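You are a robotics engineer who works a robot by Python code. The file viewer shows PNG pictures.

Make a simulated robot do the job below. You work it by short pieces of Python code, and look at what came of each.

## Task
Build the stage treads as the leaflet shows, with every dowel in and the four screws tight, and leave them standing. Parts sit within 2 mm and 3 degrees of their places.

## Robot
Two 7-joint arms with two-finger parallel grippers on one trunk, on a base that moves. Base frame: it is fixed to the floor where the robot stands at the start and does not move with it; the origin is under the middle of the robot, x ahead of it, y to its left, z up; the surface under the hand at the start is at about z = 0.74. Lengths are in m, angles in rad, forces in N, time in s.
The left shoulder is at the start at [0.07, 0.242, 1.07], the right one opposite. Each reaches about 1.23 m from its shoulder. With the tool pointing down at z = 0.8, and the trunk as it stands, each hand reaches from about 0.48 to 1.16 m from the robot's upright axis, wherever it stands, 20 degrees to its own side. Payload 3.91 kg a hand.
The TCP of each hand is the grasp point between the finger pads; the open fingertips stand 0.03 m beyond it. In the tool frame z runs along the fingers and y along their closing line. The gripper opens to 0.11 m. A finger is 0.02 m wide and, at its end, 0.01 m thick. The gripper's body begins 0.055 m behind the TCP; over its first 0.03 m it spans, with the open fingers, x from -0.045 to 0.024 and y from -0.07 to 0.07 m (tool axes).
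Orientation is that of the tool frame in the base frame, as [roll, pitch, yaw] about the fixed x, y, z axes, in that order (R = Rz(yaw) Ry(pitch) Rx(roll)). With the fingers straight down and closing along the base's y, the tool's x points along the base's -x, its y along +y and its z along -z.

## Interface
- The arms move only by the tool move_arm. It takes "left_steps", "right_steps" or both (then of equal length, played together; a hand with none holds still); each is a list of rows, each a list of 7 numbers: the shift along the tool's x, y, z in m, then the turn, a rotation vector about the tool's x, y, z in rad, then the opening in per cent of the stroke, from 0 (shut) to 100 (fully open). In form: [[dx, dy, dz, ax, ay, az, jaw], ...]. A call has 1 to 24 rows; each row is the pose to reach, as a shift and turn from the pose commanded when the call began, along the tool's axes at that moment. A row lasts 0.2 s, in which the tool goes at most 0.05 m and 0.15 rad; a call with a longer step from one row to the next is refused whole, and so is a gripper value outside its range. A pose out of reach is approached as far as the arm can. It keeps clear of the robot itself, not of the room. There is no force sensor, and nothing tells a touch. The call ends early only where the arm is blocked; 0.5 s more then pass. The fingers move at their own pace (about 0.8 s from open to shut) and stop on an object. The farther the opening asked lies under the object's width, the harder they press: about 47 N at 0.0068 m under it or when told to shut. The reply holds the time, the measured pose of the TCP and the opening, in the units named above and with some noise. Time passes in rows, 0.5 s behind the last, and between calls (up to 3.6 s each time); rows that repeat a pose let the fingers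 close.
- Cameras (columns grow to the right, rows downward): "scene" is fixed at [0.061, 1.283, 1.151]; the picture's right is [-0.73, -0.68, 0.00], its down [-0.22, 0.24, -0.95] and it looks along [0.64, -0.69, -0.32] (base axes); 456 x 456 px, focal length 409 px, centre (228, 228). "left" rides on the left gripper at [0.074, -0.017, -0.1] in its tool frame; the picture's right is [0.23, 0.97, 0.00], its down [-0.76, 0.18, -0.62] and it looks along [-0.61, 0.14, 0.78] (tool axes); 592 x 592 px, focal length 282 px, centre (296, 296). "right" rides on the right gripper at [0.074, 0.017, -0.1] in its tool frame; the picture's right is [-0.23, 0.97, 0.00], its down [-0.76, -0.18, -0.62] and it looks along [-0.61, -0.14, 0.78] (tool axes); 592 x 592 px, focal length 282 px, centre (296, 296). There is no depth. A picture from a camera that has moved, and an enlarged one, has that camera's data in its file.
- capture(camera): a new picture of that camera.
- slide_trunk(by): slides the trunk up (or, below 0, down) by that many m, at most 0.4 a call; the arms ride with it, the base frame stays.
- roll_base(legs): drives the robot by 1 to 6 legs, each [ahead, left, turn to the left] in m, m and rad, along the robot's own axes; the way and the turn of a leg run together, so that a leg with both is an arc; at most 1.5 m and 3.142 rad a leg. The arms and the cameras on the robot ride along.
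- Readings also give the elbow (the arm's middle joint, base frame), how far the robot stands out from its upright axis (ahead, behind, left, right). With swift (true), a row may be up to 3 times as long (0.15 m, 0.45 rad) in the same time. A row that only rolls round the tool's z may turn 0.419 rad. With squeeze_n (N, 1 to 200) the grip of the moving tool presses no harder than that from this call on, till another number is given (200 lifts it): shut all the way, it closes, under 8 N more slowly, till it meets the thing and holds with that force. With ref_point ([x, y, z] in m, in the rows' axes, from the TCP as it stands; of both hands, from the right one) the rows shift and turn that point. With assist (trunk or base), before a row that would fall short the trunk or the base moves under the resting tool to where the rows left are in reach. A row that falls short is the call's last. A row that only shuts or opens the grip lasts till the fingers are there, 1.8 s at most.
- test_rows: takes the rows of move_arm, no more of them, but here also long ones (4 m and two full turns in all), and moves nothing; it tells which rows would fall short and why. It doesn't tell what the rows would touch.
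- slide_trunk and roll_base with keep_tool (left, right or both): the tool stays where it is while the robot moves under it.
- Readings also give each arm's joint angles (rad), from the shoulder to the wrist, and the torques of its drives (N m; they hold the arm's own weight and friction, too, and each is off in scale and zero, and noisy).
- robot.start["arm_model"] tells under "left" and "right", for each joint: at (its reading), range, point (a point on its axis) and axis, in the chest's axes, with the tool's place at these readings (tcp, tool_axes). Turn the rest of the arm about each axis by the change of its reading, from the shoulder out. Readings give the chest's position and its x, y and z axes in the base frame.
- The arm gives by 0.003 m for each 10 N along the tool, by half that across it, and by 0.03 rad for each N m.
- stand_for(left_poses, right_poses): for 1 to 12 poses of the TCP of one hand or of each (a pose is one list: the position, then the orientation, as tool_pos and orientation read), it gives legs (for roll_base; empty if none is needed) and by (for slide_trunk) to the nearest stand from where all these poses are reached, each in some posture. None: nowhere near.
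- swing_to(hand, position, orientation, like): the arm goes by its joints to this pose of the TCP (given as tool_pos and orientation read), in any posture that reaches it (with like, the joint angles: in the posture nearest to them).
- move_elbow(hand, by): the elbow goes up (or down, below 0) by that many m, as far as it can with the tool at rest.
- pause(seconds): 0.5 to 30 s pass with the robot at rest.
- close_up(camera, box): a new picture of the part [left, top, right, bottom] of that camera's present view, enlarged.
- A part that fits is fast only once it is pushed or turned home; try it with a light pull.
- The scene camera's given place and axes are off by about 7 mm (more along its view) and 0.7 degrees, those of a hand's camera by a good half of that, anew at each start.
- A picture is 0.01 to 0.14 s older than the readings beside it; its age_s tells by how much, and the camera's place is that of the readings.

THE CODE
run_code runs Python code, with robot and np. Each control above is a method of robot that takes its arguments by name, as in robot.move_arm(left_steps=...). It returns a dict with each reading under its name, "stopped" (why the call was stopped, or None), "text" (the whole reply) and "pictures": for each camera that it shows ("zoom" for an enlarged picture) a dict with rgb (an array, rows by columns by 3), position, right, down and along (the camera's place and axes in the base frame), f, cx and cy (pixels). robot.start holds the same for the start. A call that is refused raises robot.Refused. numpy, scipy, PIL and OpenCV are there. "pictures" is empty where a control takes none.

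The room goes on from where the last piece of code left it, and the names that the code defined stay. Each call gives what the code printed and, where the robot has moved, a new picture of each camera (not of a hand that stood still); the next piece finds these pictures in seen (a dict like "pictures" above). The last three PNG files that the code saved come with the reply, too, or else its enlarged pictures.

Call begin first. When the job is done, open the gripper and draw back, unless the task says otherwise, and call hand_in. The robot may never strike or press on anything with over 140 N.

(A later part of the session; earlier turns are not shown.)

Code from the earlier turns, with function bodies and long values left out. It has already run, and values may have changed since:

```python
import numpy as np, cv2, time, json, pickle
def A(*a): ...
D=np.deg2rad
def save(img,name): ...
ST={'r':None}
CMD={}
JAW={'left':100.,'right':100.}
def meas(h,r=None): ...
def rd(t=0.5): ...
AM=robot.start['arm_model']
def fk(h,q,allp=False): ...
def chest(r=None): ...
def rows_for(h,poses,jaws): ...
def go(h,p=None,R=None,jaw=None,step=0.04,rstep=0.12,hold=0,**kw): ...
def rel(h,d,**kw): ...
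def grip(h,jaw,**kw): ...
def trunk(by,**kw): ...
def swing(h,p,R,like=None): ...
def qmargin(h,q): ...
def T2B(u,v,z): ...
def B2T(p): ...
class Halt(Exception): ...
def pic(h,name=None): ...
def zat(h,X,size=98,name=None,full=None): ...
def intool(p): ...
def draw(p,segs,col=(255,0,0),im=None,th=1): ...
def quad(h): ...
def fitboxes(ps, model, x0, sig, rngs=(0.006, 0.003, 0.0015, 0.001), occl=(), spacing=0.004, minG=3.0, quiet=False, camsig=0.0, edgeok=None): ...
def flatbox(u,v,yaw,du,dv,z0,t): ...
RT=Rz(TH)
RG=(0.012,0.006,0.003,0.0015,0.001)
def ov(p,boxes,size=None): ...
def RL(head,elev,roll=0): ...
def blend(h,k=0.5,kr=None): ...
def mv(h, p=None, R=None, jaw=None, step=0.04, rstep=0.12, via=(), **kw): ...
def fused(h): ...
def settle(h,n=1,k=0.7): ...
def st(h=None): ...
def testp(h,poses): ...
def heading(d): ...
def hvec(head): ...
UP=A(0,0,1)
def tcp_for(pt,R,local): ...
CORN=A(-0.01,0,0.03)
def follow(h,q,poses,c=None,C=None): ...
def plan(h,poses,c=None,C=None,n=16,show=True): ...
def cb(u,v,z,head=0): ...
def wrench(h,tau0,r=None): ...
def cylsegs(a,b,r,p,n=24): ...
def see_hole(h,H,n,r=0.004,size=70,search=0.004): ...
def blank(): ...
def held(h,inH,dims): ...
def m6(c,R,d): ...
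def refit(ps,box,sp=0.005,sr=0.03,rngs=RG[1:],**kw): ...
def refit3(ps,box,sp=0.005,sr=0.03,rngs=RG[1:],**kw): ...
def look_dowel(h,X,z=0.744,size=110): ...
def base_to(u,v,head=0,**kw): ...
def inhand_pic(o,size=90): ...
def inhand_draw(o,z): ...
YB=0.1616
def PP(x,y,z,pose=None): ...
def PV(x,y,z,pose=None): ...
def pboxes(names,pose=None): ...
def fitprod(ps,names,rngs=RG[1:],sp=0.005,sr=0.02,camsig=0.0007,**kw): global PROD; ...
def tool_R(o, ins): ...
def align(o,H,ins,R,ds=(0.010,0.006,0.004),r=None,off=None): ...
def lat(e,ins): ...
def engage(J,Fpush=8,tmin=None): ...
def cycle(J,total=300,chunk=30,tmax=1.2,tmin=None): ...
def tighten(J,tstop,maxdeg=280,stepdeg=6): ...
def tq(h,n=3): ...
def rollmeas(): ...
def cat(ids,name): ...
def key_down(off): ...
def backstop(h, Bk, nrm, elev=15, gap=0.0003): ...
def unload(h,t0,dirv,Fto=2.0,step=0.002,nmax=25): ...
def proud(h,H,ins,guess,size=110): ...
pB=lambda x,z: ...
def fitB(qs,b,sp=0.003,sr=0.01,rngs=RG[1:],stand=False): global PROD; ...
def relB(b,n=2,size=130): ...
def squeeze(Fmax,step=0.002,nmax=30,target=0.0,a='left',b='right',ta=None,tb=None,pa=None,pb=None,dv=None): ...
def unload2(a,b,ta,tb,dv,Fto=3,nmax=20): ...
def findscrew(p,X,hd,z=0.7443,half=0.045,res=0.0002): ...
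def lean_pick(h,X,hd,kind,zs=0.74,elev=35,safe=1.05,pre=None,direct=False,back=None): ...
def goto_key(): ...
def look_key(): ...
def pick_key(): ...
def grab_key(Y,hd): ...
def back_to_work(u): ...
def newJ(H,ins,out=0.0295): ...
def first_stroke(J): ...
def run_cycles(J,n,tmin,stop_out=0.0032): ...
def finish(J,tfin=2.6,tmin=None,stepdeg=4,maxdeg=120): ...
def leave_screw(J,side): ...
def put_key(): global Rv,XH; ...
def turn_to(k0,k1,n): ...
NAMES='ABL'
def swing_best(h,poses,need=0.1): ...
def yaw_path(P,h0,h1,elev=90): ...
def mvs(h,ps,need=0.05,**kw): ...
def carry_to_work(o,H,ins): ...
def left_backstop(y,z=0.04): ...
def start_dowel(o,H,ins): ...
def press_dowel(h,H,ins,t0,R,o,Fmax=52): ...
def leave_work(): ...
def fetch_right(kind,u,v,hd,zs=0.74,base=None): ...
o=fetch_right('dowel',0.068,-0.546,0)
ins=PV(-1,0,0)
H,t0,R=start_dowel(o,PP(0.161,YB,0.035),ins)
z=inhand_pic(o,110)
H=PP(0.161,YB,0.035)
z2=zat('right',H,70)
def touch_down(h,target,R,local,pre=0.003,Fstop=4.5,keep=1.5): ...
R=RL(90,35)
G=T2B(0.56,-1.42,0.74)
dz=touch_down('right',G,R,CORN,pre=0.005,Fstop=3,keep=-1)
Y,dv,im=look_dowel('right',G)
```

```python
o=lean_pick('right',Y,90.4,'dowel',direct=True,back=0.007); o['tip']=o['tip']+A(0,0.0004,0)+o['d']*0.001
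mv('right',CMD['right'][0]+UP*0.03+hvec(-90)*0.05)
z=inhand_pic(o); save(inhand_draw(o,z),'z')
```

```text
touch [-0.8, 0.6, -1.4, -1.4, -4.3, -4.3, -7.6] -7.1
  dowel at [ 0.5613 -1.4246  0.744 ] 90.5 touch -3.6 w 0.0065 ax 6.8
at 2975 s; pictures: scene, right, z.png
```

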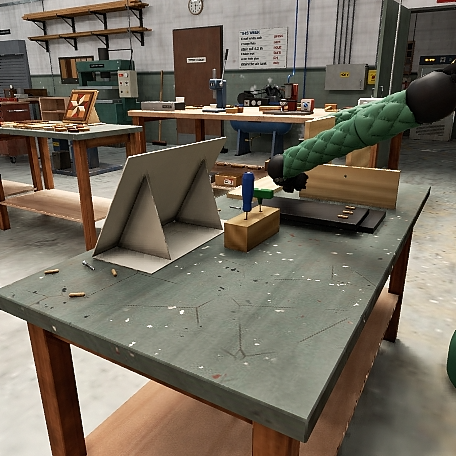

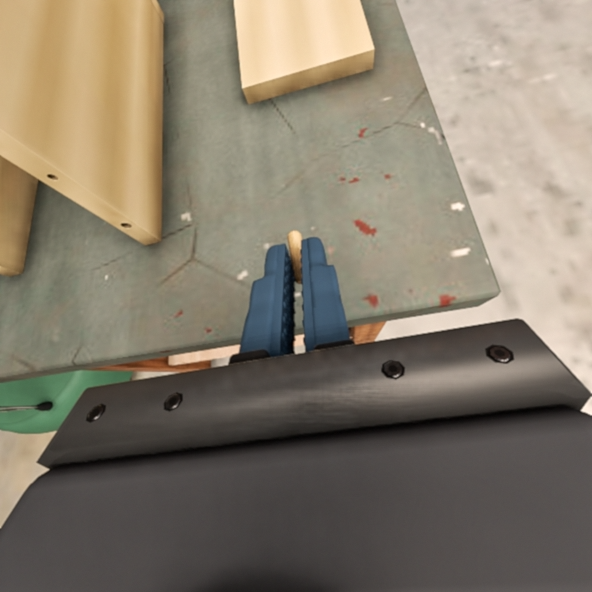

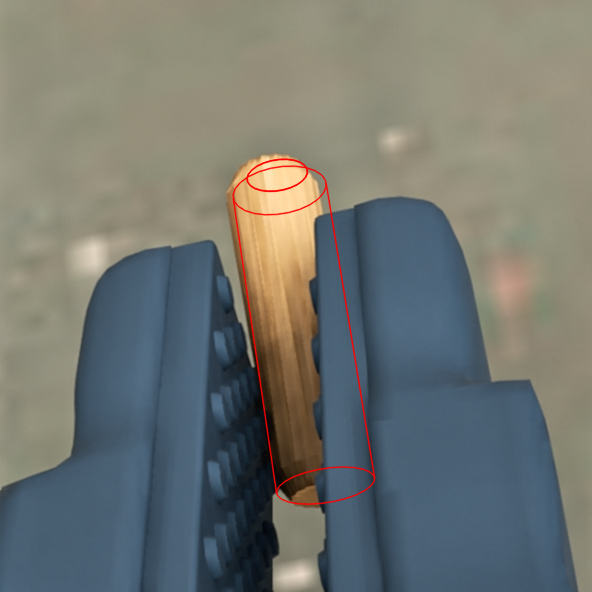

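```python
o['tip']=o['tip']+A(0,-0.0004,0)+o['d']*0.0003
def probe_in(o,H,ins,R,off,e1,e2,Fs=4.5,need=0.0024):
    h=o['h']; iT=RT.T@ins
    for k,(a,b) in enumerate([(0,0),(1.2,0),(-1.2,0),(0,1.2),(0,-1.2),(2.2,0),(-2.2,0),(0,0)]):
        of=off+(e1*a+e2*b)*0.001; go(h,tcp_for(H-ins*0.0035+of,R,o['tip']),R,verbose=False); t0=tq(h,3); log=[]; deps=[]
        for d in np.arange(-0.002,0.0081,0.001):
            go(h,tcp_for(H+ins*d+of,R,o['tip']),R,verbose=False); f=wrench(h,t0)@iT; P,Rm=fused(h); dep=(P+Rm@o['tip']-H)@ins; log.append('%.1f/%.0f'%(dep*1000,f))
            if f>Fs:
                go(h,verbose=False); f=(f+wrench(h,t0)@iT)/2; P,Rm=fused(h); dep=(dep+(P+Rm@o['tip']-H)@ins)/2
            if f>Fs or dep>need+0.0012: break
        print('  probe',(a,b),' '.join(log))
        if dep>need: return of,d,t0
    raise Halt('hole not found')
def start_dowel(o,H,ins,R=None,e1=UP,depth=0.0115,Fmax=17):
    h=o['h']; R=tool_R(o,ins) if R is None else R
    mv(h,tcp_for(H-ins*0.03,R,o['tip']),R); settle(h)
    Hh,sc,z=see_hole(h,H,-ins,0.004,search=0.004); print('  hole',round(float(sc),2),np.round(RT.T@(Hh-H)*1000,1))
    if sc<0.7: raise Halt('hole')
    H=H+lat(Hh-H,ins)*0.5
    off,z=align(o,H,ins,R,ds=(0.012,0.008,0.006,0.005),r=0.004)
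    off,d,t0=probe_in(o,H,ins,R,off,e1,np.cross(ins,e1)); iT=RT.T@ins; log=[]
    while d<0.024:
        d+=0.0012; go(h,tcp_for(H+ins*d+off,R,o['tip']),R,verbose=False,tolp=0.03); P,Rm=meas(h); F=wrench(h,t0); e=(P+Rm@o['tip']-H)@ins; f=F@iT; Fl=F-f*iT
        log.append('%.1f/%.0f/%.0f'%(e*1000,f,np.linalg.norm(Fl)))
        if np.linalg.norm(Fl)>2.5: off=off-RT@Fl*0.00008
        if e>=depth or f>Fmax: break
    print('  feed',' '.join(log)); z=zat(h,H,90); save(inhand_draw(o,intool(z)),'z'); return H,t0,R
ins=PV(-1,0,0); H=PP(0.161,YB,0.035); R=tool_R(o,ins)
mvs('right',[(tcp_for(H-ins*0.07+UP*0.04,R,o['tip']),R)]); fitprod(quad('left')+quad('right'),NAMES)
backstop('left',PP(-0.179,YB-0.003,0.04),PV(-1,0,0),elev=30,gap=-0.0003)
ins=PV(-1,0,0); H,t0,R=start_dowel(o,PP(0.161,YB,0.035),ins)
```

```text
prod moved [-0.2 -0.4] -0.05 at [ 0.2499 -1.2305] -89.83
  backstop gap 0.6
  hole 0.99 [0.7 0.2 0.1]
  align 0.012 0.99 [-0.3  0.3  0.2] [0.86 0.   0.63]
  align 0.008 0.98 [-0.5  0.2  0.2] [-0.49 -0.    0.33]
  align 0.006 0.96 [0.  0.3 0.2] [0.06 0.   0.75]
  align 0.005 0.95 [-0.2  0.2  0.1] [-0.49 -0.   -0.17]
  probe (0, 0) -2.8/-1 -0.2/-2 1.3/-1 0.8/-0 2.5/1 2.7/-0 5.2/4
  feed 7.0/3/4 7.2/4/6 6.6/3/1 7.1/5/3 7.9/7/1 9.1/6/2 10.3/10/2 12.1/10/5
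at 2994 s; pictures: scene, right, left, z.png
```

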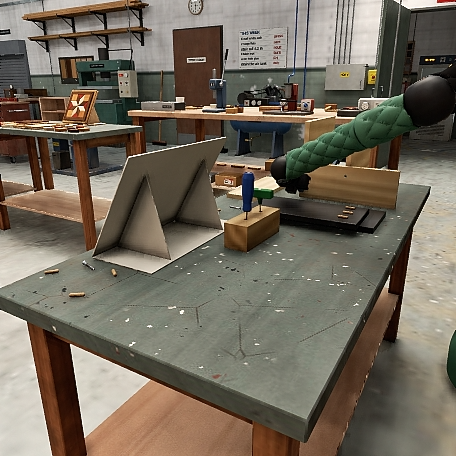

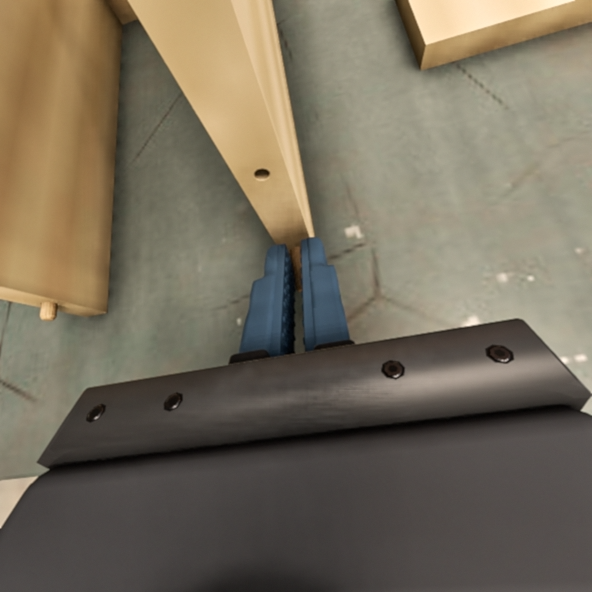

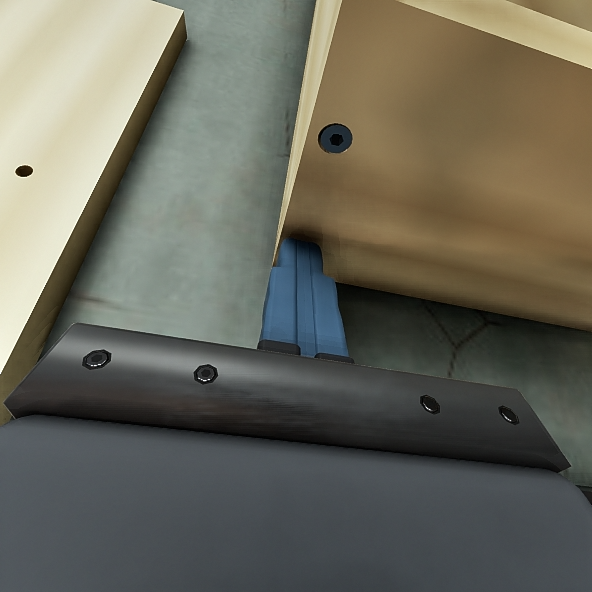

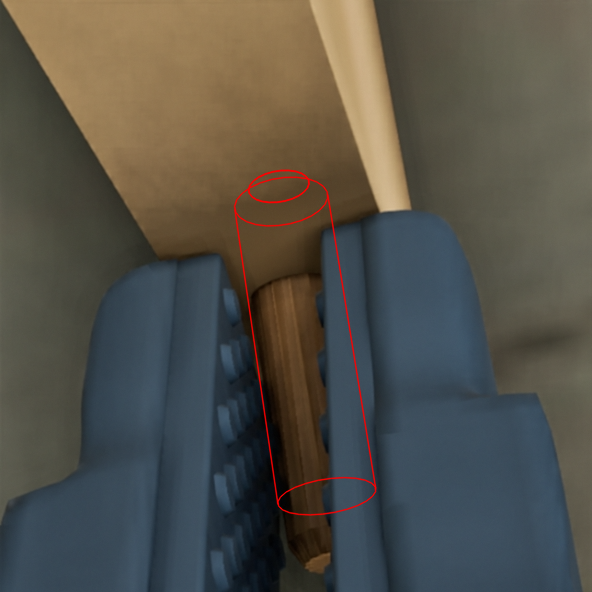

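```python
im1=press_dowel('right',H,ins,t0,R,o,Fmax=54)
fitprod(quad('left')+quad('right'),NAMES); H=PP(0.161,YB,0.035); save(np.hstack([im1,proud('right',H,ins,0.010)]),'z')
```

```text
1.2(0):-0/-0[1] 1.9(0):-1/0[1] 3.3(0):-0/-0[1] 3.4(0):4/1[1] 3.7(0):8/0[2] 4.2(0):8/1[1] 5.2(0):9/1[5] 5.1(0):12/1[3] 5.4(0):11/1[2] 6.4(0):14/3[3] 7.8(0):14/3[6] 7.3(0):18/4[4] 7.5(0):19/3[1] 8.8(2):20/6[5] 8.9(2):20/8[4] 9.0(2):22/8[6] 11.1(2):22/10[7] 11.3(2):26/12[8] 12.4(2):26/12[8] 13.7(2):30/15[8] 13.4(2):30/17[9] 15.0(2):32/18[8] 15.6(2):33/20[10] 15.7(2):35/23[8] 16.2(2):36/26[9] 17.1(3):37/29[10] 17.9(3):38/31[10] 18.1(3):42/34[8] 18.6(3):42/37[13] 20.0(3):46/40[15] 19.2(3):47/41[12] 19.2(3):51/46[10] 19.2(3):54/49[9] 19.3(3):56/51[12]
  unloaded 1.6 1.7
  prod moved [1. 1.] 0.56 at [ 0.251  -1.2296] -89.27
at 3027 s; pictures: scene, right, left, z.png
```

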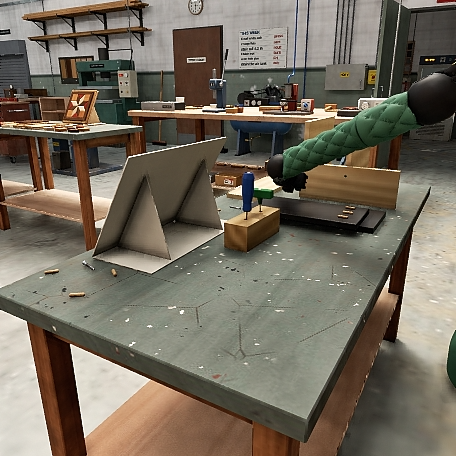

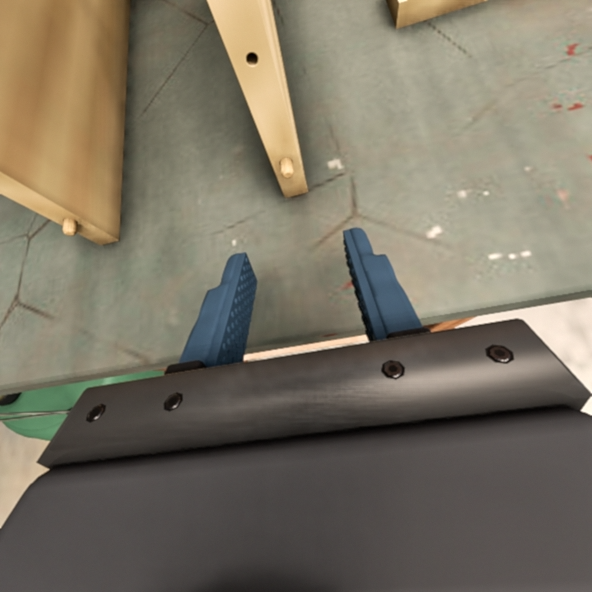

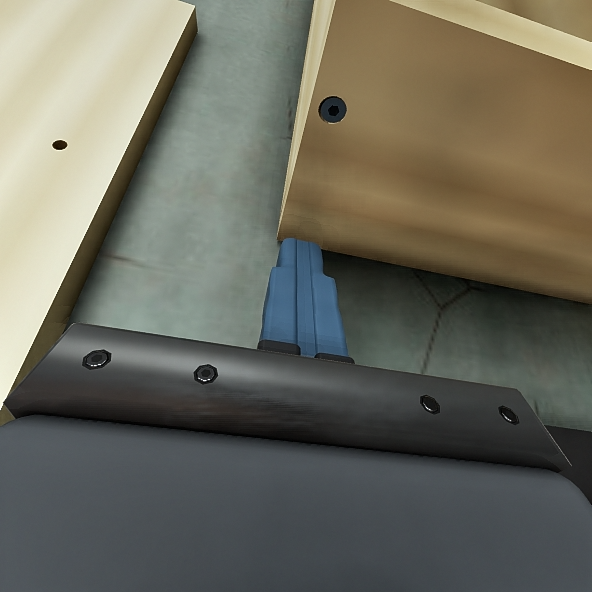

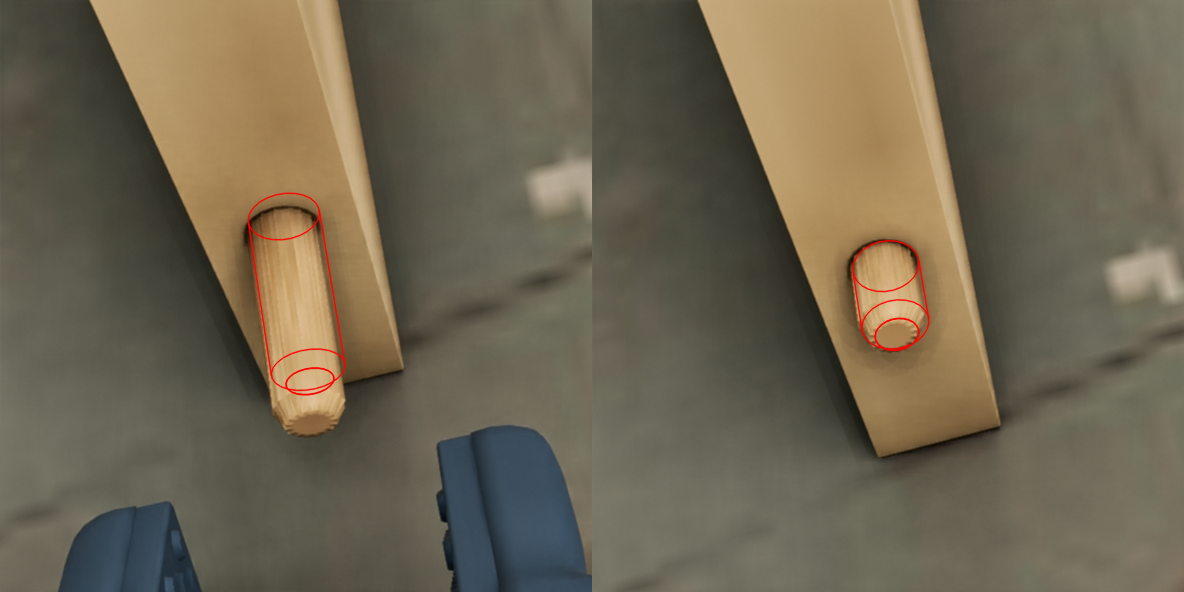

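```python
def boxdist(P,box):
    c,R,d=box; q=np.abs((P-c)@R)-np.array(d)/2; return np.linalg.norm(np.maximum(q,0),axis=-1)
def obst():
    return dict(zip(NAMES,pboxes(NAMES)),leaf=(T2B(0.56,-0.44,0.875),RT,A(0.2,0.42,0.27)),drv=(T2B(0.357,-0.55,0.84),RT,A(0.08,0.12,0.2)))
def armgap(h,q,c=None,C=None):
    if c is None: c,C=chest()
    P,RR,pts,axs=fk(h,q,True); W=c+pts@C.T; S=np.vstack([np.linspace(W[1],W[3],12),np.linspace(W[3],W[5],16)])
    return min((boxdist(S,b).min()-0.055,k) for k,b in obst().items())
def clear(h,ps,q=None,c=None,C=None,show=True):
    if c is None: c,C=chest()
    rg=np.array(AM[h]['range']); q=np.clip(np.array(ST['r'][h+'_joint angles']),rg[:,0]+.04,rg[:,1]-.04) if q is None else q
    m,qs,low=follow(h,q,ps,c,C); out=[armgap(h,x,c,C) for x in qs]
    if show: print('  reach',len(qs),'/',len(ps),'margin',[round(float(qmargin(h,x).min()),2) for x in qs],'gap',[(round(float(g),2),k) for g,k in out])
    return qs
mv('right',CMD['right'][0]+hvec(-90)*0.12+UP*0.12); mv('left',CMD['left'][0]+UP*0.14+hvec(90)*0.06)
bR=flatbox(0.5887,-1.0733,0,0.132,0.350,0.74,0.018); bR=refit3(quad('left')+quad('right'),bR,rngs=RG,occl=pboxes(NAMES)); cR=B2T(bR[0]); hR=heading(bR[1][:,0]); print(cR,hR)
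def pushpose(v,e): R=RL(-90,e); return (tcp_for(T2B(cR[0],v,0.7435)+hvec(90)*0.02*np.sin(D(e)),R,CORN),R)
vs=[(-0.885,78),(-0.97,70),(-1.06,58),(-1.15,46),(-1.23,36)]
pl=[(pushpose(*vs[0])[0]+UP*0.15,RL(-90,78))]+[pushpose(*a) for a in vs]
clear('left',pl); print(testp('left',pl))
for b in((-0.40,-1.2),(-0.38,-1.1)): print(b); clear('left',pl,**cb(b[0],b[1],1.31))
st(); blank()
```

```text
fit n 233 med mm 0.123 sd [0.07 0.13 0.68]
  refit3 [ 0.1 -1.4] -0.1
[ 0.5888 -1.0747  0.749 ] -0.09679893257714266
  reach 1 / 6 margin [0.56] gap [(0.15, 'leaf')]
left hand would fall short: row 2, 3, 4, 5, 6 (row 2: the arm is stretched; short by 0.056 m and 0.0 rad; the last pose is in reach with the trunk moved by -0.05 m; with assist the robot looks for a place from which the rows are in reach)
(-0.4, -1.2)
  reach 6 / 6 margin [0.76, 0.74, 0.76, 0.74, 0.67, 0.56] gap [(0.14, 'leaf'), (0.09, 'leaf'), (0.14, 'leaf'), (0.12, 'B'), (0.07, 'B'), (0.02, 'B')]
(-0.38, -1.1)
  reach 6 / 6 margin [0.79, 0.88, 0.81, 0.73, 0.63, 0.5] gap [(0.12, 'leaf'), (0.06, 'leaf'), (0.1, 'leaf'), (0.14, 'B'), (0.09, 'B'), (0.04, 'B')]
left T [ 0.4096 -0.9284  0.9361] z [ 0.   -0.86 -0.5 ] x [ 0.   -0.5   0.86] w 0.0 q [ 1.16  0.96 -1.48  1.26 -0.6   1.15 -1.7 ] elb [-0.07 -0.65  1.2 ]
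right T [ 0.4134 -1.6037  0.9212] z [ 0.    0.82 -0.58] x [0.   0.58 0.82] w 0.0494 q [ 1.05  0.87 -1.29  1.36  2.25 -1.07  1.68] elb [-0.05 -1.95  1.14]
t 3031.6 base [-0.448 -1.317  0.101] chest z 1.3261
at 3032 s; pictures: scene, right, left
```

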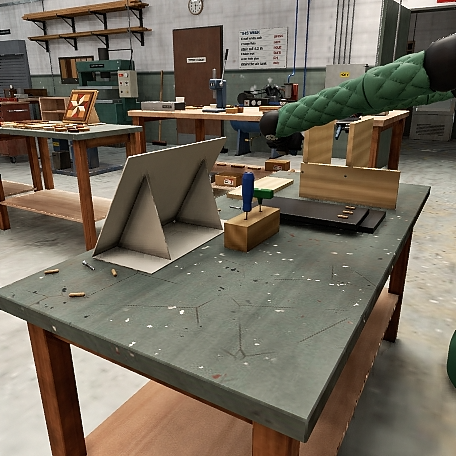

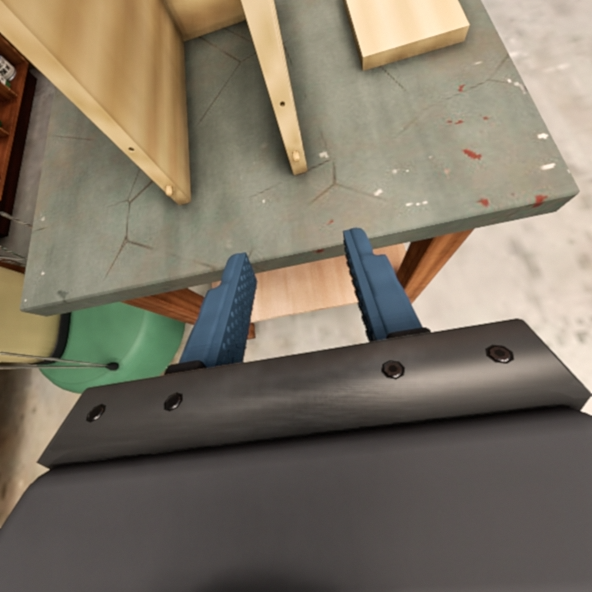

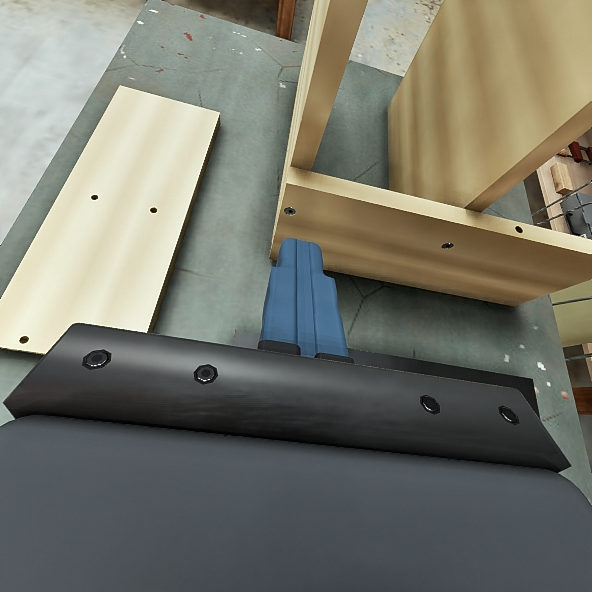

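```python
print([l for l in ST['r']['text'].split('\n') if l.startswith('stands')])
mv('left',T2B(0.40,-0.93,1.18),RL(-90,60),jaw=70); mv('left',T2B(0.33,-1.05,1.2),RL(-90,78))
mv('right',T2B(0.30,-1.85,1.05),RL(85,30))
base_to(-0.38,-1.10,0)
vs=[(-0.885,80),(-0.97,70),(-1.06,56),(-1.15,42),(-1.228,31)]
pl=[(pushpose(*vs[0])[0]+UP*0.22,RL(-90,80)),(pushpose(*vs[0])[0]+UP*0.05,RL(-90,80))]+[pushpose(*a) for a in vs]
clear('left',pl); print(testp('left',pl))
mv('left',*pl[0]); mv('left',*pl[1]); bR=refit3(quad('left'),bR,occl=pboxes(NAMES)); cR=B2T(bR[0]); print(cR); st(); print(armgap('left',ST['r']['left_joint angles']))
save(ov(pic('left'),[bR]),'z')
```

```text
['stands out: [0.919, 0.27, 0.748, 0.719]']
base [-0.379 -1.102 -0.128]
  reach 7 / 7 margin [0.71, 0.83, 0.87, 0.81, 0.73, 0.62, 0.48] gap [(0.17, 'leaf'), (0.08, 'leaf'), (0.07, 'leaf'), (0.1, 'leaf'), (0.14, 'leaf'), (0.09, 'L'), (0.04, 'L')]
every row is in reach
fit n 82 med mm 0.038 sd [0.3  0.1  2.24]
  refit3 [0.4 0.4] -0.06
[ 0.5893 -1.0743  0.749 ]
left T [ 0.5893 -0.8703  0.8262] z [ 0.   -0.17 -0.99] x [ 0.   -0.99  0.17] w 0.0763 q [ 1.35  0.52 -1.8   1.05 -1.42  1.09 -1.08] elb [ 0.17 -0.62  1.21]
right T [ 0.3681 -1.6338  1.0499] z [ 0.08  0.86 -0.5 ] x [0.05 0.5  0.87] w 0.0494 q [ 0.99  1.28 -1.14  1.5   2.48 -1.25  1.58] elb [-0.15 -1.85  1.23]
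t 3048.1 base [-0.379 -1.103 -0.128] chest z 1.3235
(np.float64(0.08670352922702268), 'leaf')
at 3048 s; pictures: scene, right, left, z.png
```

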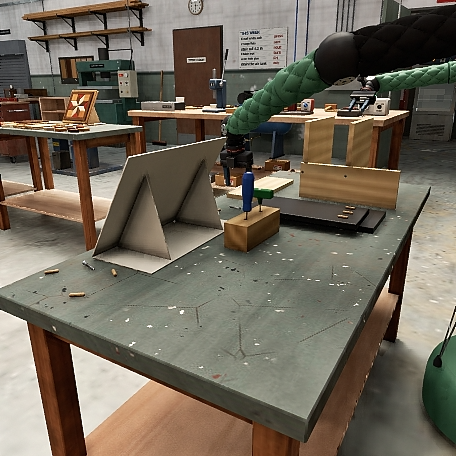

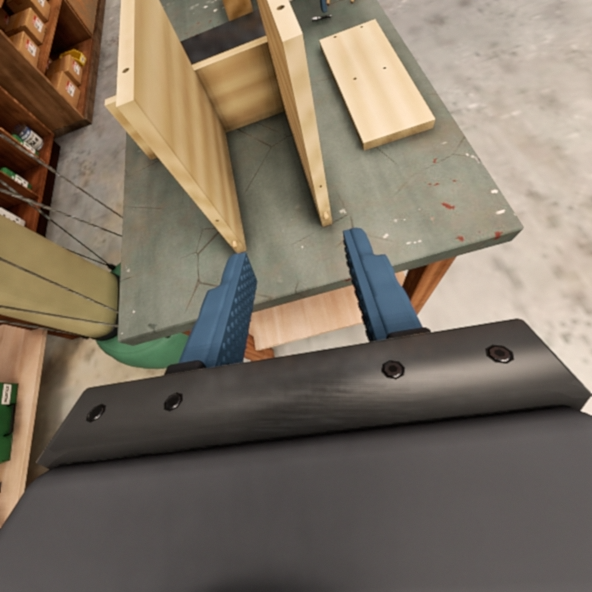

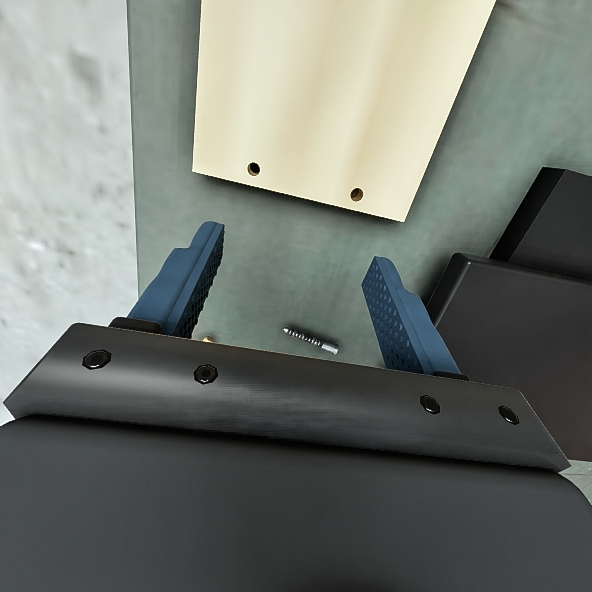

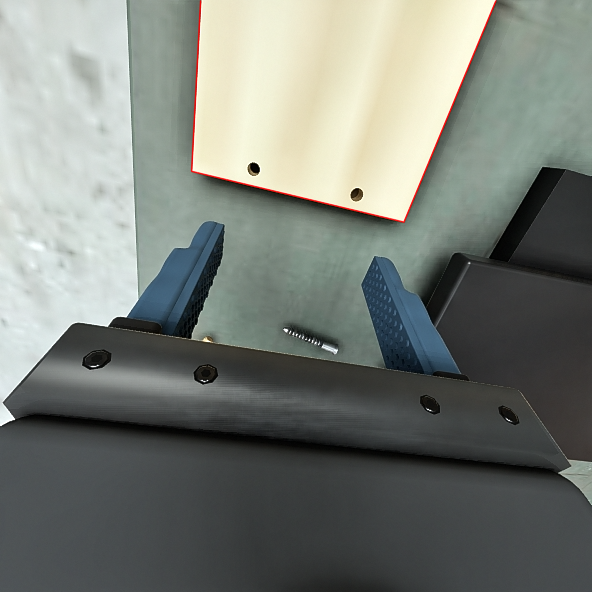

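```python
pl=[pushpose(*a) for a in vs]; pl=[(p+UP*0.001,R) for p,R in pl]
go('left',pl[0][0]+UP*0.012,pl[0][1],step=0.015); settle('left'); go('left',*pl[0],step=0.006); t0=tq('left',2)
for p,R in pl[1:]:
    go('left',p,R,step=0.01,rstep=0.04); g=armgap('left',ST['r']['left_joint angles']); P,Rm=meas('left'); print(np.round(wrench('left',t0),1),g,np.round(B2T(P+Rm@CORN),4))
    if g[0]<0.02: break
    blend('left',0.5)
go('left',CMD['left'][0]+hvec(90)*0.03+UP*0.02,step=0.01)
bR=(T2B(cR[0],-1.228-0.175,0.749),bR[1],bR[2]); bR=refit3(quad('left')+quad('right'),bR,rngs=RG,occl=pboxes(NAMES)); print(B2T(bR[0]),heading(bR[1][:,0]))
save(ov(pic('right'),[bR]),'z')
```

```text
[-0.8 -3.5  1.5] (np.float64(0.10509055340548895), 'leaf') [ 0.5904 -0.9522  0.7479]
off left [ 0.0012 -0.002   0.0036] [-0.0031  0.0024  0.0005]
[-3.  -4.5 -0.8] (np.float64(0.13598597509256757), 'leaf') [ 0.5899 -1.0457  0.7482]
[-4.4 -5.8 -2.9] (np.float64(0.09906515909483724), 'B') [ 0.5911 -1.1343  0.7444]
[ -4.1 -10.4  -1.7] (np.float64(0.04226126474261253), 'L') [ 0.5898 -1.2172  0.744 ]
fit n 282 med mm 0.051 sd [0.05 0.1  0.55]
  refit3 [-3.3  2.1] -0.04
[ 0.586  -1.4009  0.749 ] -0.2031587510746346
at 3061 s; pictures: scene, left, z.png
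```

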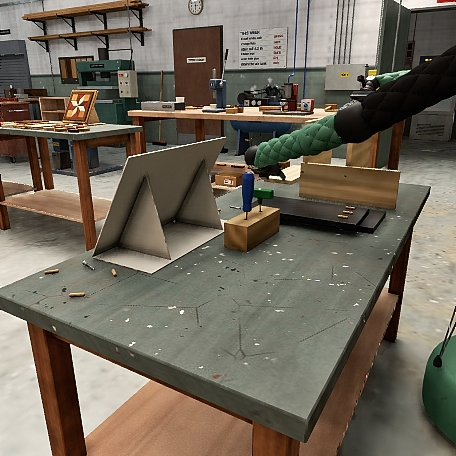

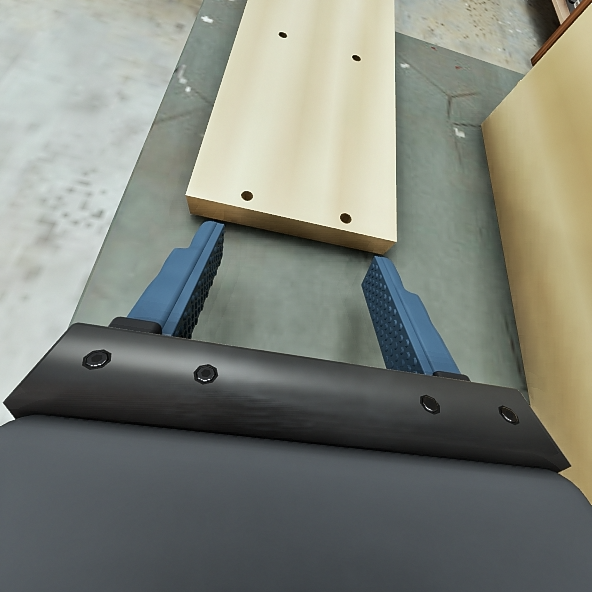

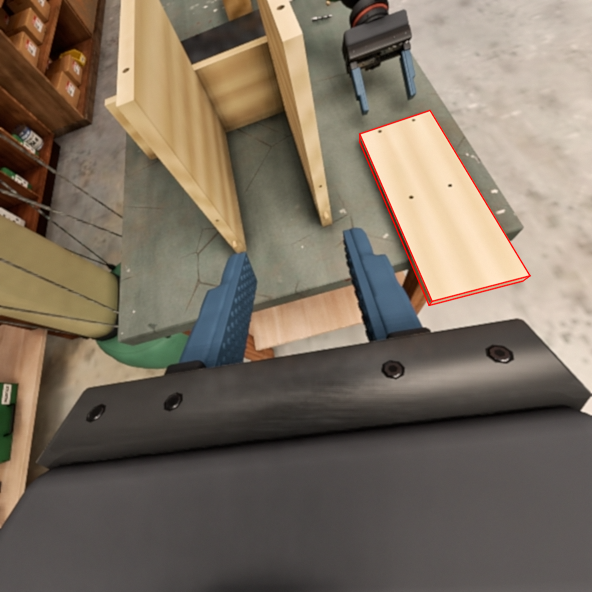

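```python
for v,e in [(-1.13,42),(-1.04,56),(-0.95,70)]:
    p,R=pushpose(v,e); mv('left',p+UP*0.05,R)
mv('left',T2B(0.55,-0.93,1.05),RL(-90,70)); mv('left',T2B(0.30,-0.80,1.2),RL(-80,45))
cR=B2T(bR[0]); Rg=RL(90+heading(bR[1][:,0]),0,90); Pg=bR[0]-Rg[:,2]*(0.175-0.035)
pA=[(Pg-Rg[:,2]*0.12+UP*0.10,Rg),(Pg-Rg[:,2]*0.10,Rg),(Pg,Rg),(Pg+UP*0.1,Rg),(T2B(0.52,-1.74,0.87),RL(90,0,90)),(T2B(0.5,-1.76,0.87),RL(90,0,0))]
pB_=[(T2B(0.33,-1.78,0.85),RL(45,0,0)),(T2B(0.13,-1.60,0.83),RL(0,0,0)),(T2B(0.107,-1.41,0.806),RL(0,0,0))]
for b in((-0.38,-1.5),(-0.45,-1.6),(-0.48,-1.45),(-0.48,-1.75)):
    print(b); plan('right',pA+pB_,n=10,**cb(b[0],b[1],1.25))
for b in((-0.48,-1.3),(-0.48,-1.5),(-0.48,-1.7),(-0.48,-1.9)):
    print('final',b); plan('right',pB_[1:],n=10,**cb(b[0],b[1],1.25))
blank()
```

```text
(-0.38, -1.5)
  m 0.25 [ 0.87  0.4  -0.82  0.82 -0.7   1.34 -0.15] -> [-0.16  0.18 -0.95  2.06 -1.41 -0.98 -1.88] low 9.00
  m -1.00 [ 1.43 -0.16  2.4   0.82  2.24  1.95 -0.76] -> [ 1.44 -0.3   2.4   0.85  2.32  1.86 -0.74] low 9.00
  m -1.00 [ 1.41 -0.18  2.33  0.82 -0.83 -1.98  2.41] -> [ 1.35 -0.37  2.12  0.85 -0.55 -1.93  2.49] low 1.12
(-0.45, -1.6)
  m -1.00 [ 1.13  0.09 -1.18  0.19 -0.39  1.48 -0.36] ->  low 9.00
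  m -1.00 [ 1.22 -0.06  2.24  0.19  2.47  1.65 -0.46] ->  low 9.00
  m -1.00 [ 1.1   0.06 -0.67  0.19 -0.91  1.51 -0.32] ->  low 9.00
(-0.48, -1.45)
(-0.48, -1.75)
final (-0.48, -1.3)
  m 0.33 [-0.31  0.53 -0.23  2.18 -0.87 -0.49 -1.89] -> [-0.22  0.32 -0.53  2.14 -1.13 -0.66 -1.93] low 9.00
  m 0.33 [ 0.31  1.08 -1.12  2.18 -0.98 -1.1  -1.28] -> [ 0.25  0.7  -1.14  2.14 -1.05 -1.2  -1.58] low 9.00
  m 0.06 [-0.32 -0.1   0.18  2.18  0.62 -0.35  2.5 ] -> [-0.42 -0.34 -0.08  2.14  0.36 -0.18  2.45] low 9.00
final (-0.48, -1.5)
  m 0.37 [-0.06  0.44 -0.69  2.14 -1.05 -0.85 -1.88] -> [ 0.02  0.17 -0.92  1.95 -1.26 -0.98 -1.89] low 9.00
  m -1.00 [-0.37 -0.34 -0.1   2.14  0.11 -0.23  2.69] ->  low 9.00
final (-0.48, -1.7)
  m 0.32 [ 0.14  0.2  -1.    1.95 -1.17 -1.08 -1.9 ] -> [ 0.22 -0.08 -1.15  1.63 -1.31 -1.2  -1.81] low 9.00
final (-0.48, -1.9)
  m -1.00 [ 0.32 -0.08 -1.2   1.62 -1.22 -1.26 -1.82] ->  low 9.00
  m -1.00 [ 0.21 -0.13 -1.09  1.62  1.83  1.14  1.28] ->  low 9.00
at 3073 s; pictures: scene, left
```

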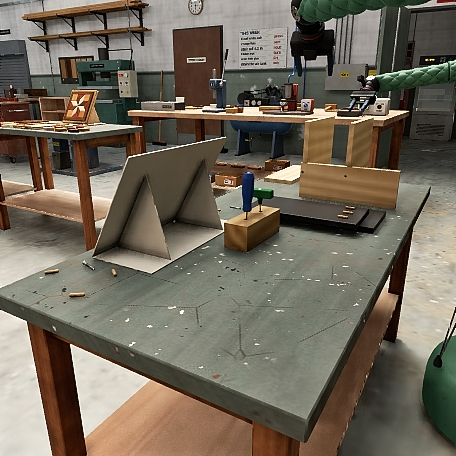

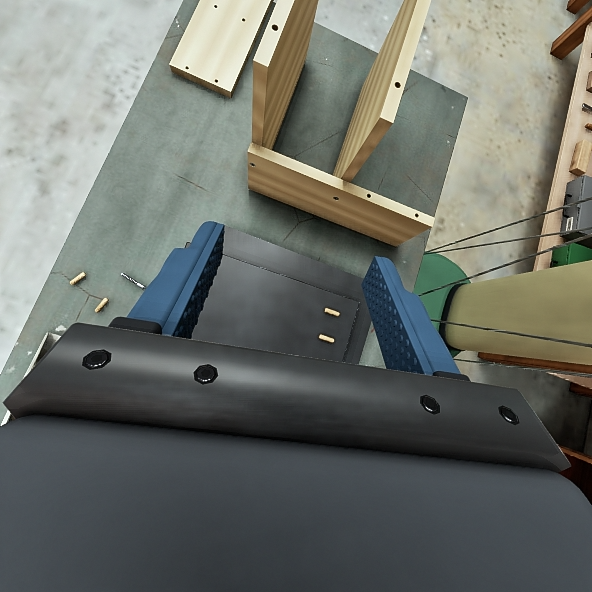

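```python
mv('left',T2B(0.22,-0.52,1.25),RL(-75,45)); mv('right',T2B(0.35,-1.45,1.2),RL(85,30))
base_to(-0.38,-1.5,0); trunk(1.25-ST['r']['chest position'][2])
p0=(T2B(0.45,-1.80,1.05),RL(90,10,60))
oo=plan('right',[p0]+pA+pB_,n=14)
for q in oo[0][2]: print(np.round(q,2))
st(); blank()
```

```text
base [-0.378 -1.506  0.273]
  m 0.25 [ 0.8   0.86 -0.71  1.5  -0.75  1.23 -0.27] -> [-0.17  0.16 -0.93  2.05 -1.43 -0.96 -1.88] low 9.00
  m 0.09 [ 1.88  0.88 -2.39  1.5  -2.77 -1.08  2.09] -> [ 0.17  0.33 -1.27  2.05 -1.26 -1.34 -1.79] low 9.00
  m -1.00 [ 0.69  0.75 -0.48  1.5   2.22 -1.33  2.97] -> [-0.59 -0.35 -0.15  2.26  0.42 -0.15  2.34] low 9.00
[ 0.91  0.43 -0.91  0.82 -0.62  1.32 -0.18]
[ 0.92  0.28 -0.95  0.5  -0.6   1.43 -0.37]
[ 0.92  0.2  -0.99  0.52 -0.59  1.32 -0.36]
[ 0.93  0.33 -1.01  0.85 -0.58  1.17 -0.19]
[ 0.85  0.65 -0.97  1.09 -0.5   1.26 -0.17]
[ 0.73  0.64 -0.75  1.15 -0.65  1.31 -1.65]
[ 0.08  0.87 -0.45  1.91 -0.64  0.24 -1.71]
[-0.28  0.4  -0.65  2.26 -1.21 -0.79 -1.89]
[-0.17  0.16 -0.93  2.05 -1.43 -0.96 -1.88]
left T [ 0.2163 -0.921   1.178 ] z [ 0.19 -0.68 -0.71] x [ 0.19 -0.68  0.71] w 0.0766 q [ 1.48  1.65 -1.36  1.87 -0.83  1.31 -1.14] elb [-0.32 -0.72  1.26]
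right T [ 0.3523 -1.851   1.1299] z [ 0.07  0.86 -0.5 ] x [0.04 0.5  0.86] w 0.0494 q [ 1.15  1.24 -1.1   1.83  2.36 -1.09  2.02] elb [-0.11 -2.25  1.18]
t 3082.7 base [-0.378 -1.506  0.273] chest z 1.2512
at 3083 s; pictures: scene, right, left
```

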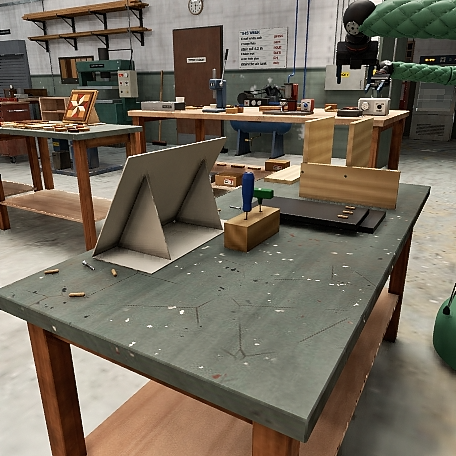

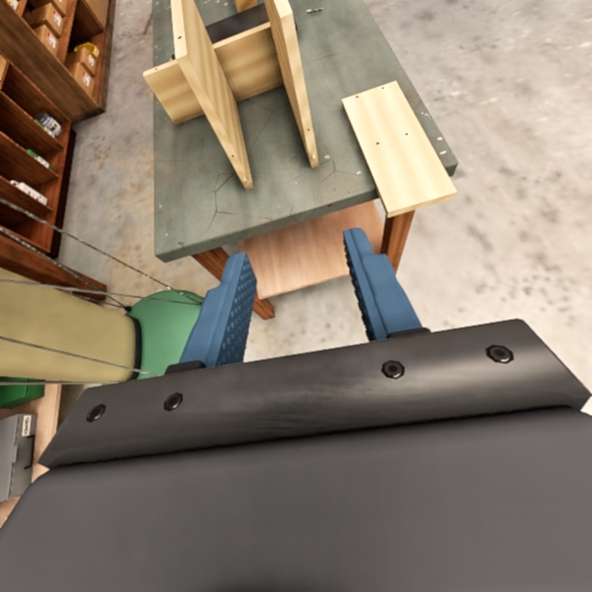

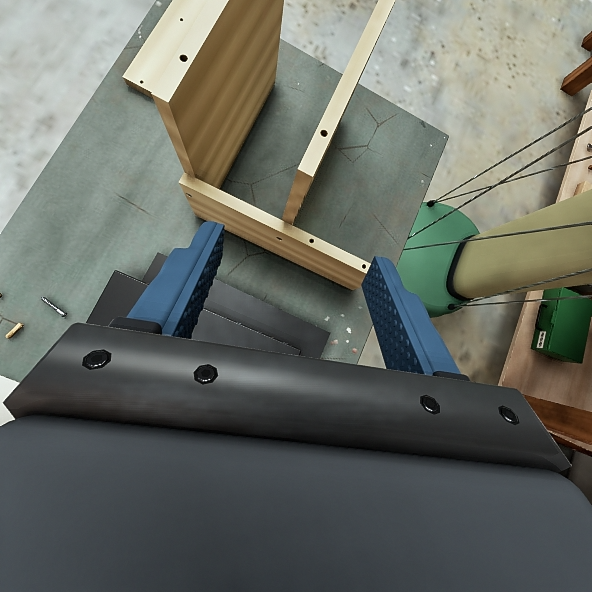

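```python
try: swing('right',*p0,like=oo[0][1]); mv('right',*p0,jaw=45)
except robot.Refused as e: print(e)
st('right'); print(testp('right',pA)); 
def testlong(h,ps):
    p0,R0=CMD[h]; return robot.test_rows(**{h+'_steps':rows_for(h,[(np.array(p,float),R) for p,R in ps],[JAW[h]]*len(ps))})['text']
print(testlong('right',pA[3:]+pB_)); blank()
```

```text
right T [ 0.4502 -1.8011  1.0494] z [ 0.01  0.98 -0.17] x [0.87 0.08 0.49] w 0.0494 q [ 0.83  0.9  -0.76  1.53 -0.7   1.19 -0.3 ] elb [-0.03 -2.16  1.03]
t 3089.2 base [-0.378 -1.506  0.273] chest z 1.2491
every row is in reach
every row is in reach
at 3089 s; pictures: scene, right
```

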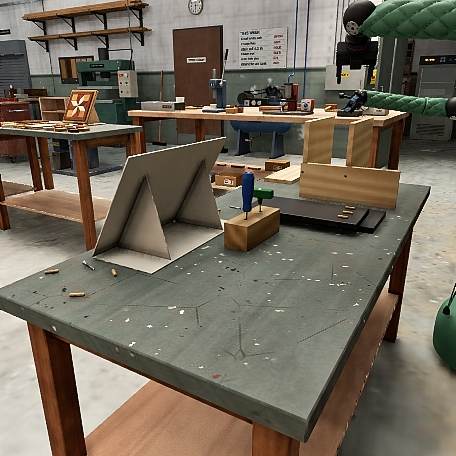

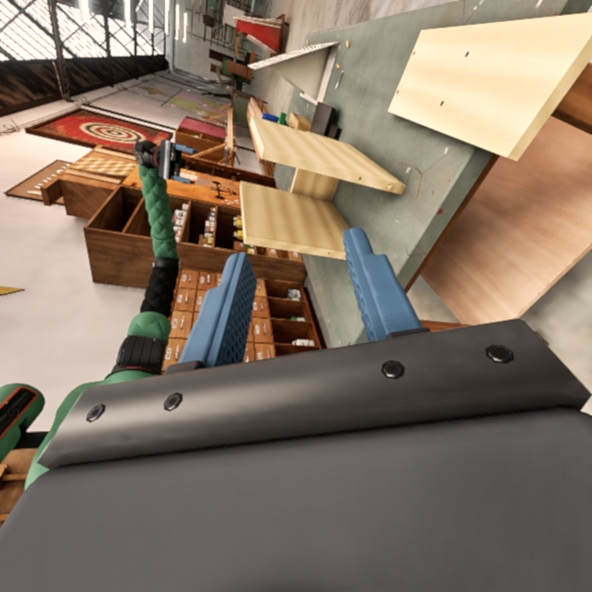

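```python
mv('right',*pA[0]); bR=refit3(quad('right'),bR,occl=pboxes(NAMES))
Rg=RL(90+heading(bR[1][:,0]),0,90); Pg=bR[0]-Rg[:,2]*(0.175-0.038); dz=Rg[:,2]
mv('right',Pg-dz*0.09,Rg,jaw=42); settle('right'); go('right',Pg-dz*0.02,Rg,step=0.015); settle('right'); go('right',Pg,Rg,step=0.01)
w=grip('right',0,squeeze_n=10,hold=4); w=grip('right',0,squeeze_n=200,hold=2); P,Rm=fused('right'); inR=(Rm.T@(bR[0]-P),Rm.T@bR[1]); print(w,np.round(inR[0]*1000,1))
Rl=RL(heading(dz),-1.5,90)
go('right',Pg+UP*0.012,Rl,step=0.004,rstep=0.012,tolr=0.12,verbose=False); go('right',Pg+UP*0.10,Rl,step=0.012,tolr=0.12,verbose=False)
mv('right',T2B(0.54,-1.74,0.87),RL(90,-1,90),step=0.025)
print(ST['r']['right_gripper_width']); b=refit(quad('right'),held('right',inR,bR[2])); save(ov(pic('right'),[b]),'z')
```

```text
fit n 209 med mm 0.202 sd [0.1  0.24 0.74]
  refit3 [2.  3.3] 0.42
0.0183 [ -0.2  -0.3 137.1]
0.0183
fit n 283 med mm 0.038 sd [0.16 0.54 0.08 0.65 0.99 0.63]
  refit [-0.5 -1.8 -0.1] [-0.2   0.1  -0.32]
at 3107 s; pictures: scene, right, z.png
```

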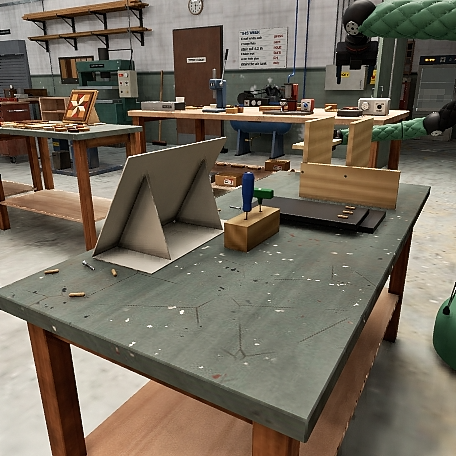

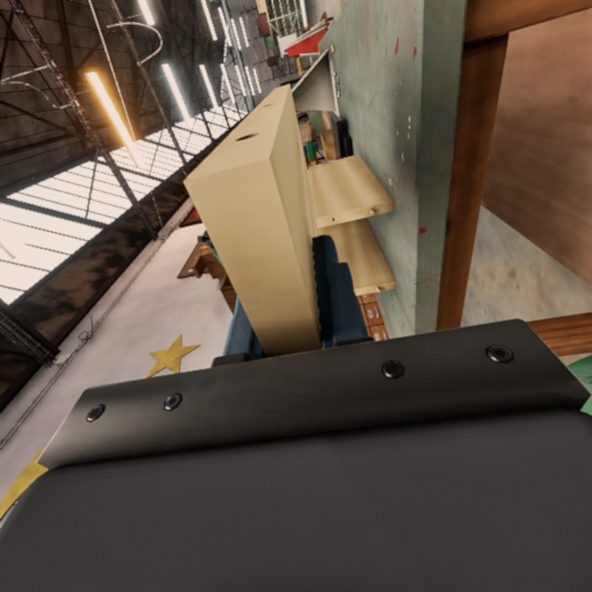

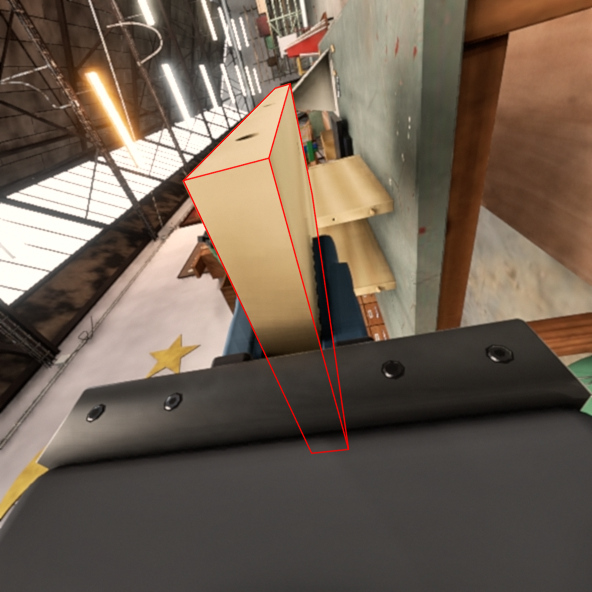

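```python
P,Rm=fused('right'); b=refit(quad('right'),held('right',inR,bR[2])); inR=(Rm.T@(b[0]-P),Rm.T@b[1])
def inhand_fit(h,inH,dims,sp=0.003,sr=0.03,rngs=RG[1:]):
    qs=[intool(q) for q in quad(h)]; m=m6(inH[0],inH[1],dims); x=fitboxes(qs,m,np.zeros(6),[sp]*3+[sr]*3,rngs=rngs,quiet=True); b=m(x)[0]
    print('  in hand moved',np.round(x[:3]*1000,1),np.round(np.rad2deg(x[3:]),2),'->',np.round(b[0]*1000,1)); return (b[0],b[1])
inR=inhand_fit('right',inR,bR[2])
mv('right',T2B(0.56,-1.66,0.86),RL(90,-1,90),step=0.02); go('right',T2B(0.56,-1.66,0.86),RL(90,-1,0),rstep=0.06,verbose=False,tolr=0.1); rd(2)
inR=inhand_fit('right',inR,bR[2],rngs=RG); st('right'); save(ov(pic('right'),[held('right',inR,bR[2])]),'z')
```

```text
fit n 280 med mm 0.035 sd [0.16 0.54 0.08 0.67 1.   0.62]
  refit [-0.5 -1.8 -0.1] [-0.2   0.11 -0.32]
  in hand moved [-0.   0.  -0.1] [ 0.01 -0.   -0.01] -> [ -0.4   0.1 135.1]
  in hand moved [ 1.4  1.8 -1.4] [ 0.33 -0.12  1.46] -> [  1.1   1.9 133.7]
right T [ 0.5592 -1.66    0.8575] z [-0.    1.    0.02] x [-0.   -0.02  1.  ] w 0.0183 q [ 0.76  0.42 -0.64  1.   -0.83  1.33 -1.62] elb [ 0.06 -1.95  0.91]
t 3117.2 base [-0.378 -1.506  0.273] chest z 1.2505
at 3117 s; pictures: scene, right, z.png
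```

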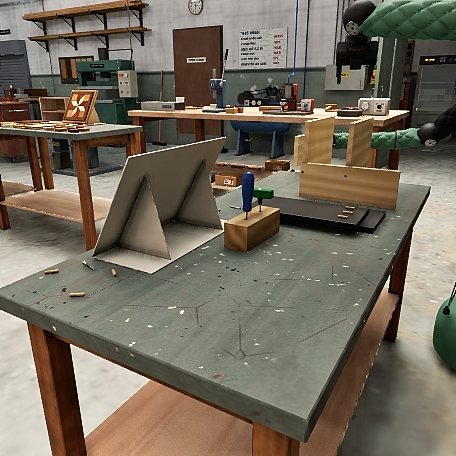

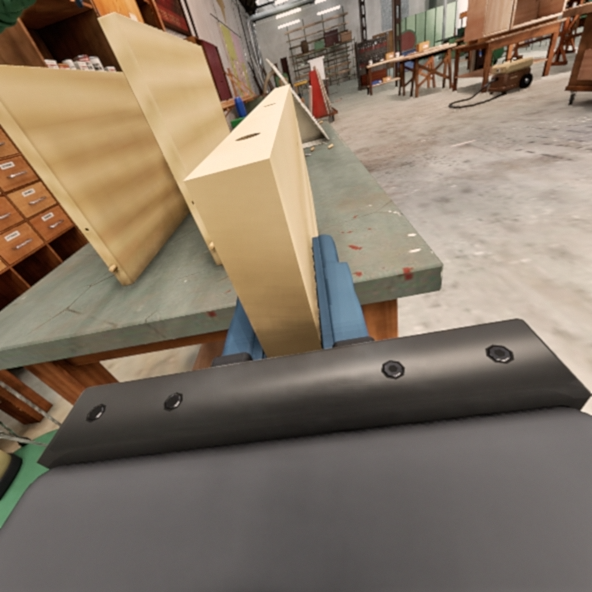

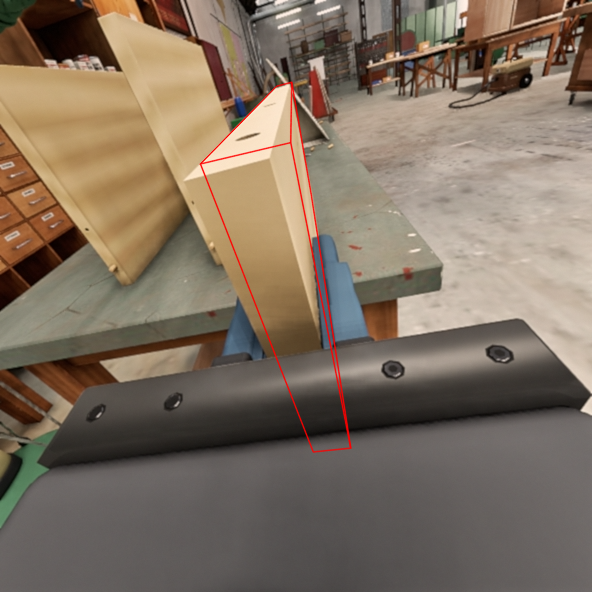

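```python
inR=(Rm.T@(b[0]-P),Rm.T@b[1]); inR=inhand_fit('right',inR,bR[2],rngs=(0.0015,0.001,0.0006))
ps=[(T2B(0.5,-1.78,0.87),RL(90,-1,0)),(T2B(0.33,-1.78,0.86),RL(45,-1,0)),(T2B(0.13,-1.60,0.84),RL(0,-1,0))]
print(testlong('right',ps))
for p,R in ps: mv('right',p,R,step=0.02,rstep=0.06); st('right')
inR=inhand_fit('right',inR,bR[2],rngs=(0.0015,0.001,0.0006)); save(ov(pic('right'),[held('right',inR,bR[2])]+pboxes(NAMES)),'z')
```

```text
in hand moved [-0. -0. -0.] [ 0.03  0.   -0.02] -> [ -0.4   0.  135.1]
every row is in reach
right T [ 0.5009 -1.7802  0.868 ] z [0.   1.   0.02] x [-0.   -0.02  1.  ] w 0.0183 q [ 0.66  0.6  -0.56  1.15 -0.77  1.39 -1.6 ] elb [-0.   -2.03  0.91]
t 3119.1 base [-0.378 -1.506  0.273] chest z 1.249
right T [ 0.33   -1.7816  0.8587] z [0.7  0.71 0.02] x [-0.01 -0.02  1.  ] w 0.0183 q [ 0.02  0.79 -0.32  1.92 -0.88  0.31 -1.5 ] elb [-0.27 -2.13  0.86]
t 3122.6 base [-0.378 -1.506  0.273] chest z 1.2501
right T [ 0.13   -1.6009  0.8385] z [1.   0.   0.01] x [-0.01 -0.    1.  ] w 0.0183 q [-0.23  0.48 -0.71  2.28 -1.22 -0.88 -1.83] elb [-0.39 -1.98  0.77]
t 3126.7 base [-0.378 -1.506  0.273] chest z 1.2491
  in hand moved [-0.7 -0.1  0.2] [ 0.02 -0.26  0.01] -> [ -1.   -0.  135.3]
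at 3127 s; pictures: scene, right, z.png
```

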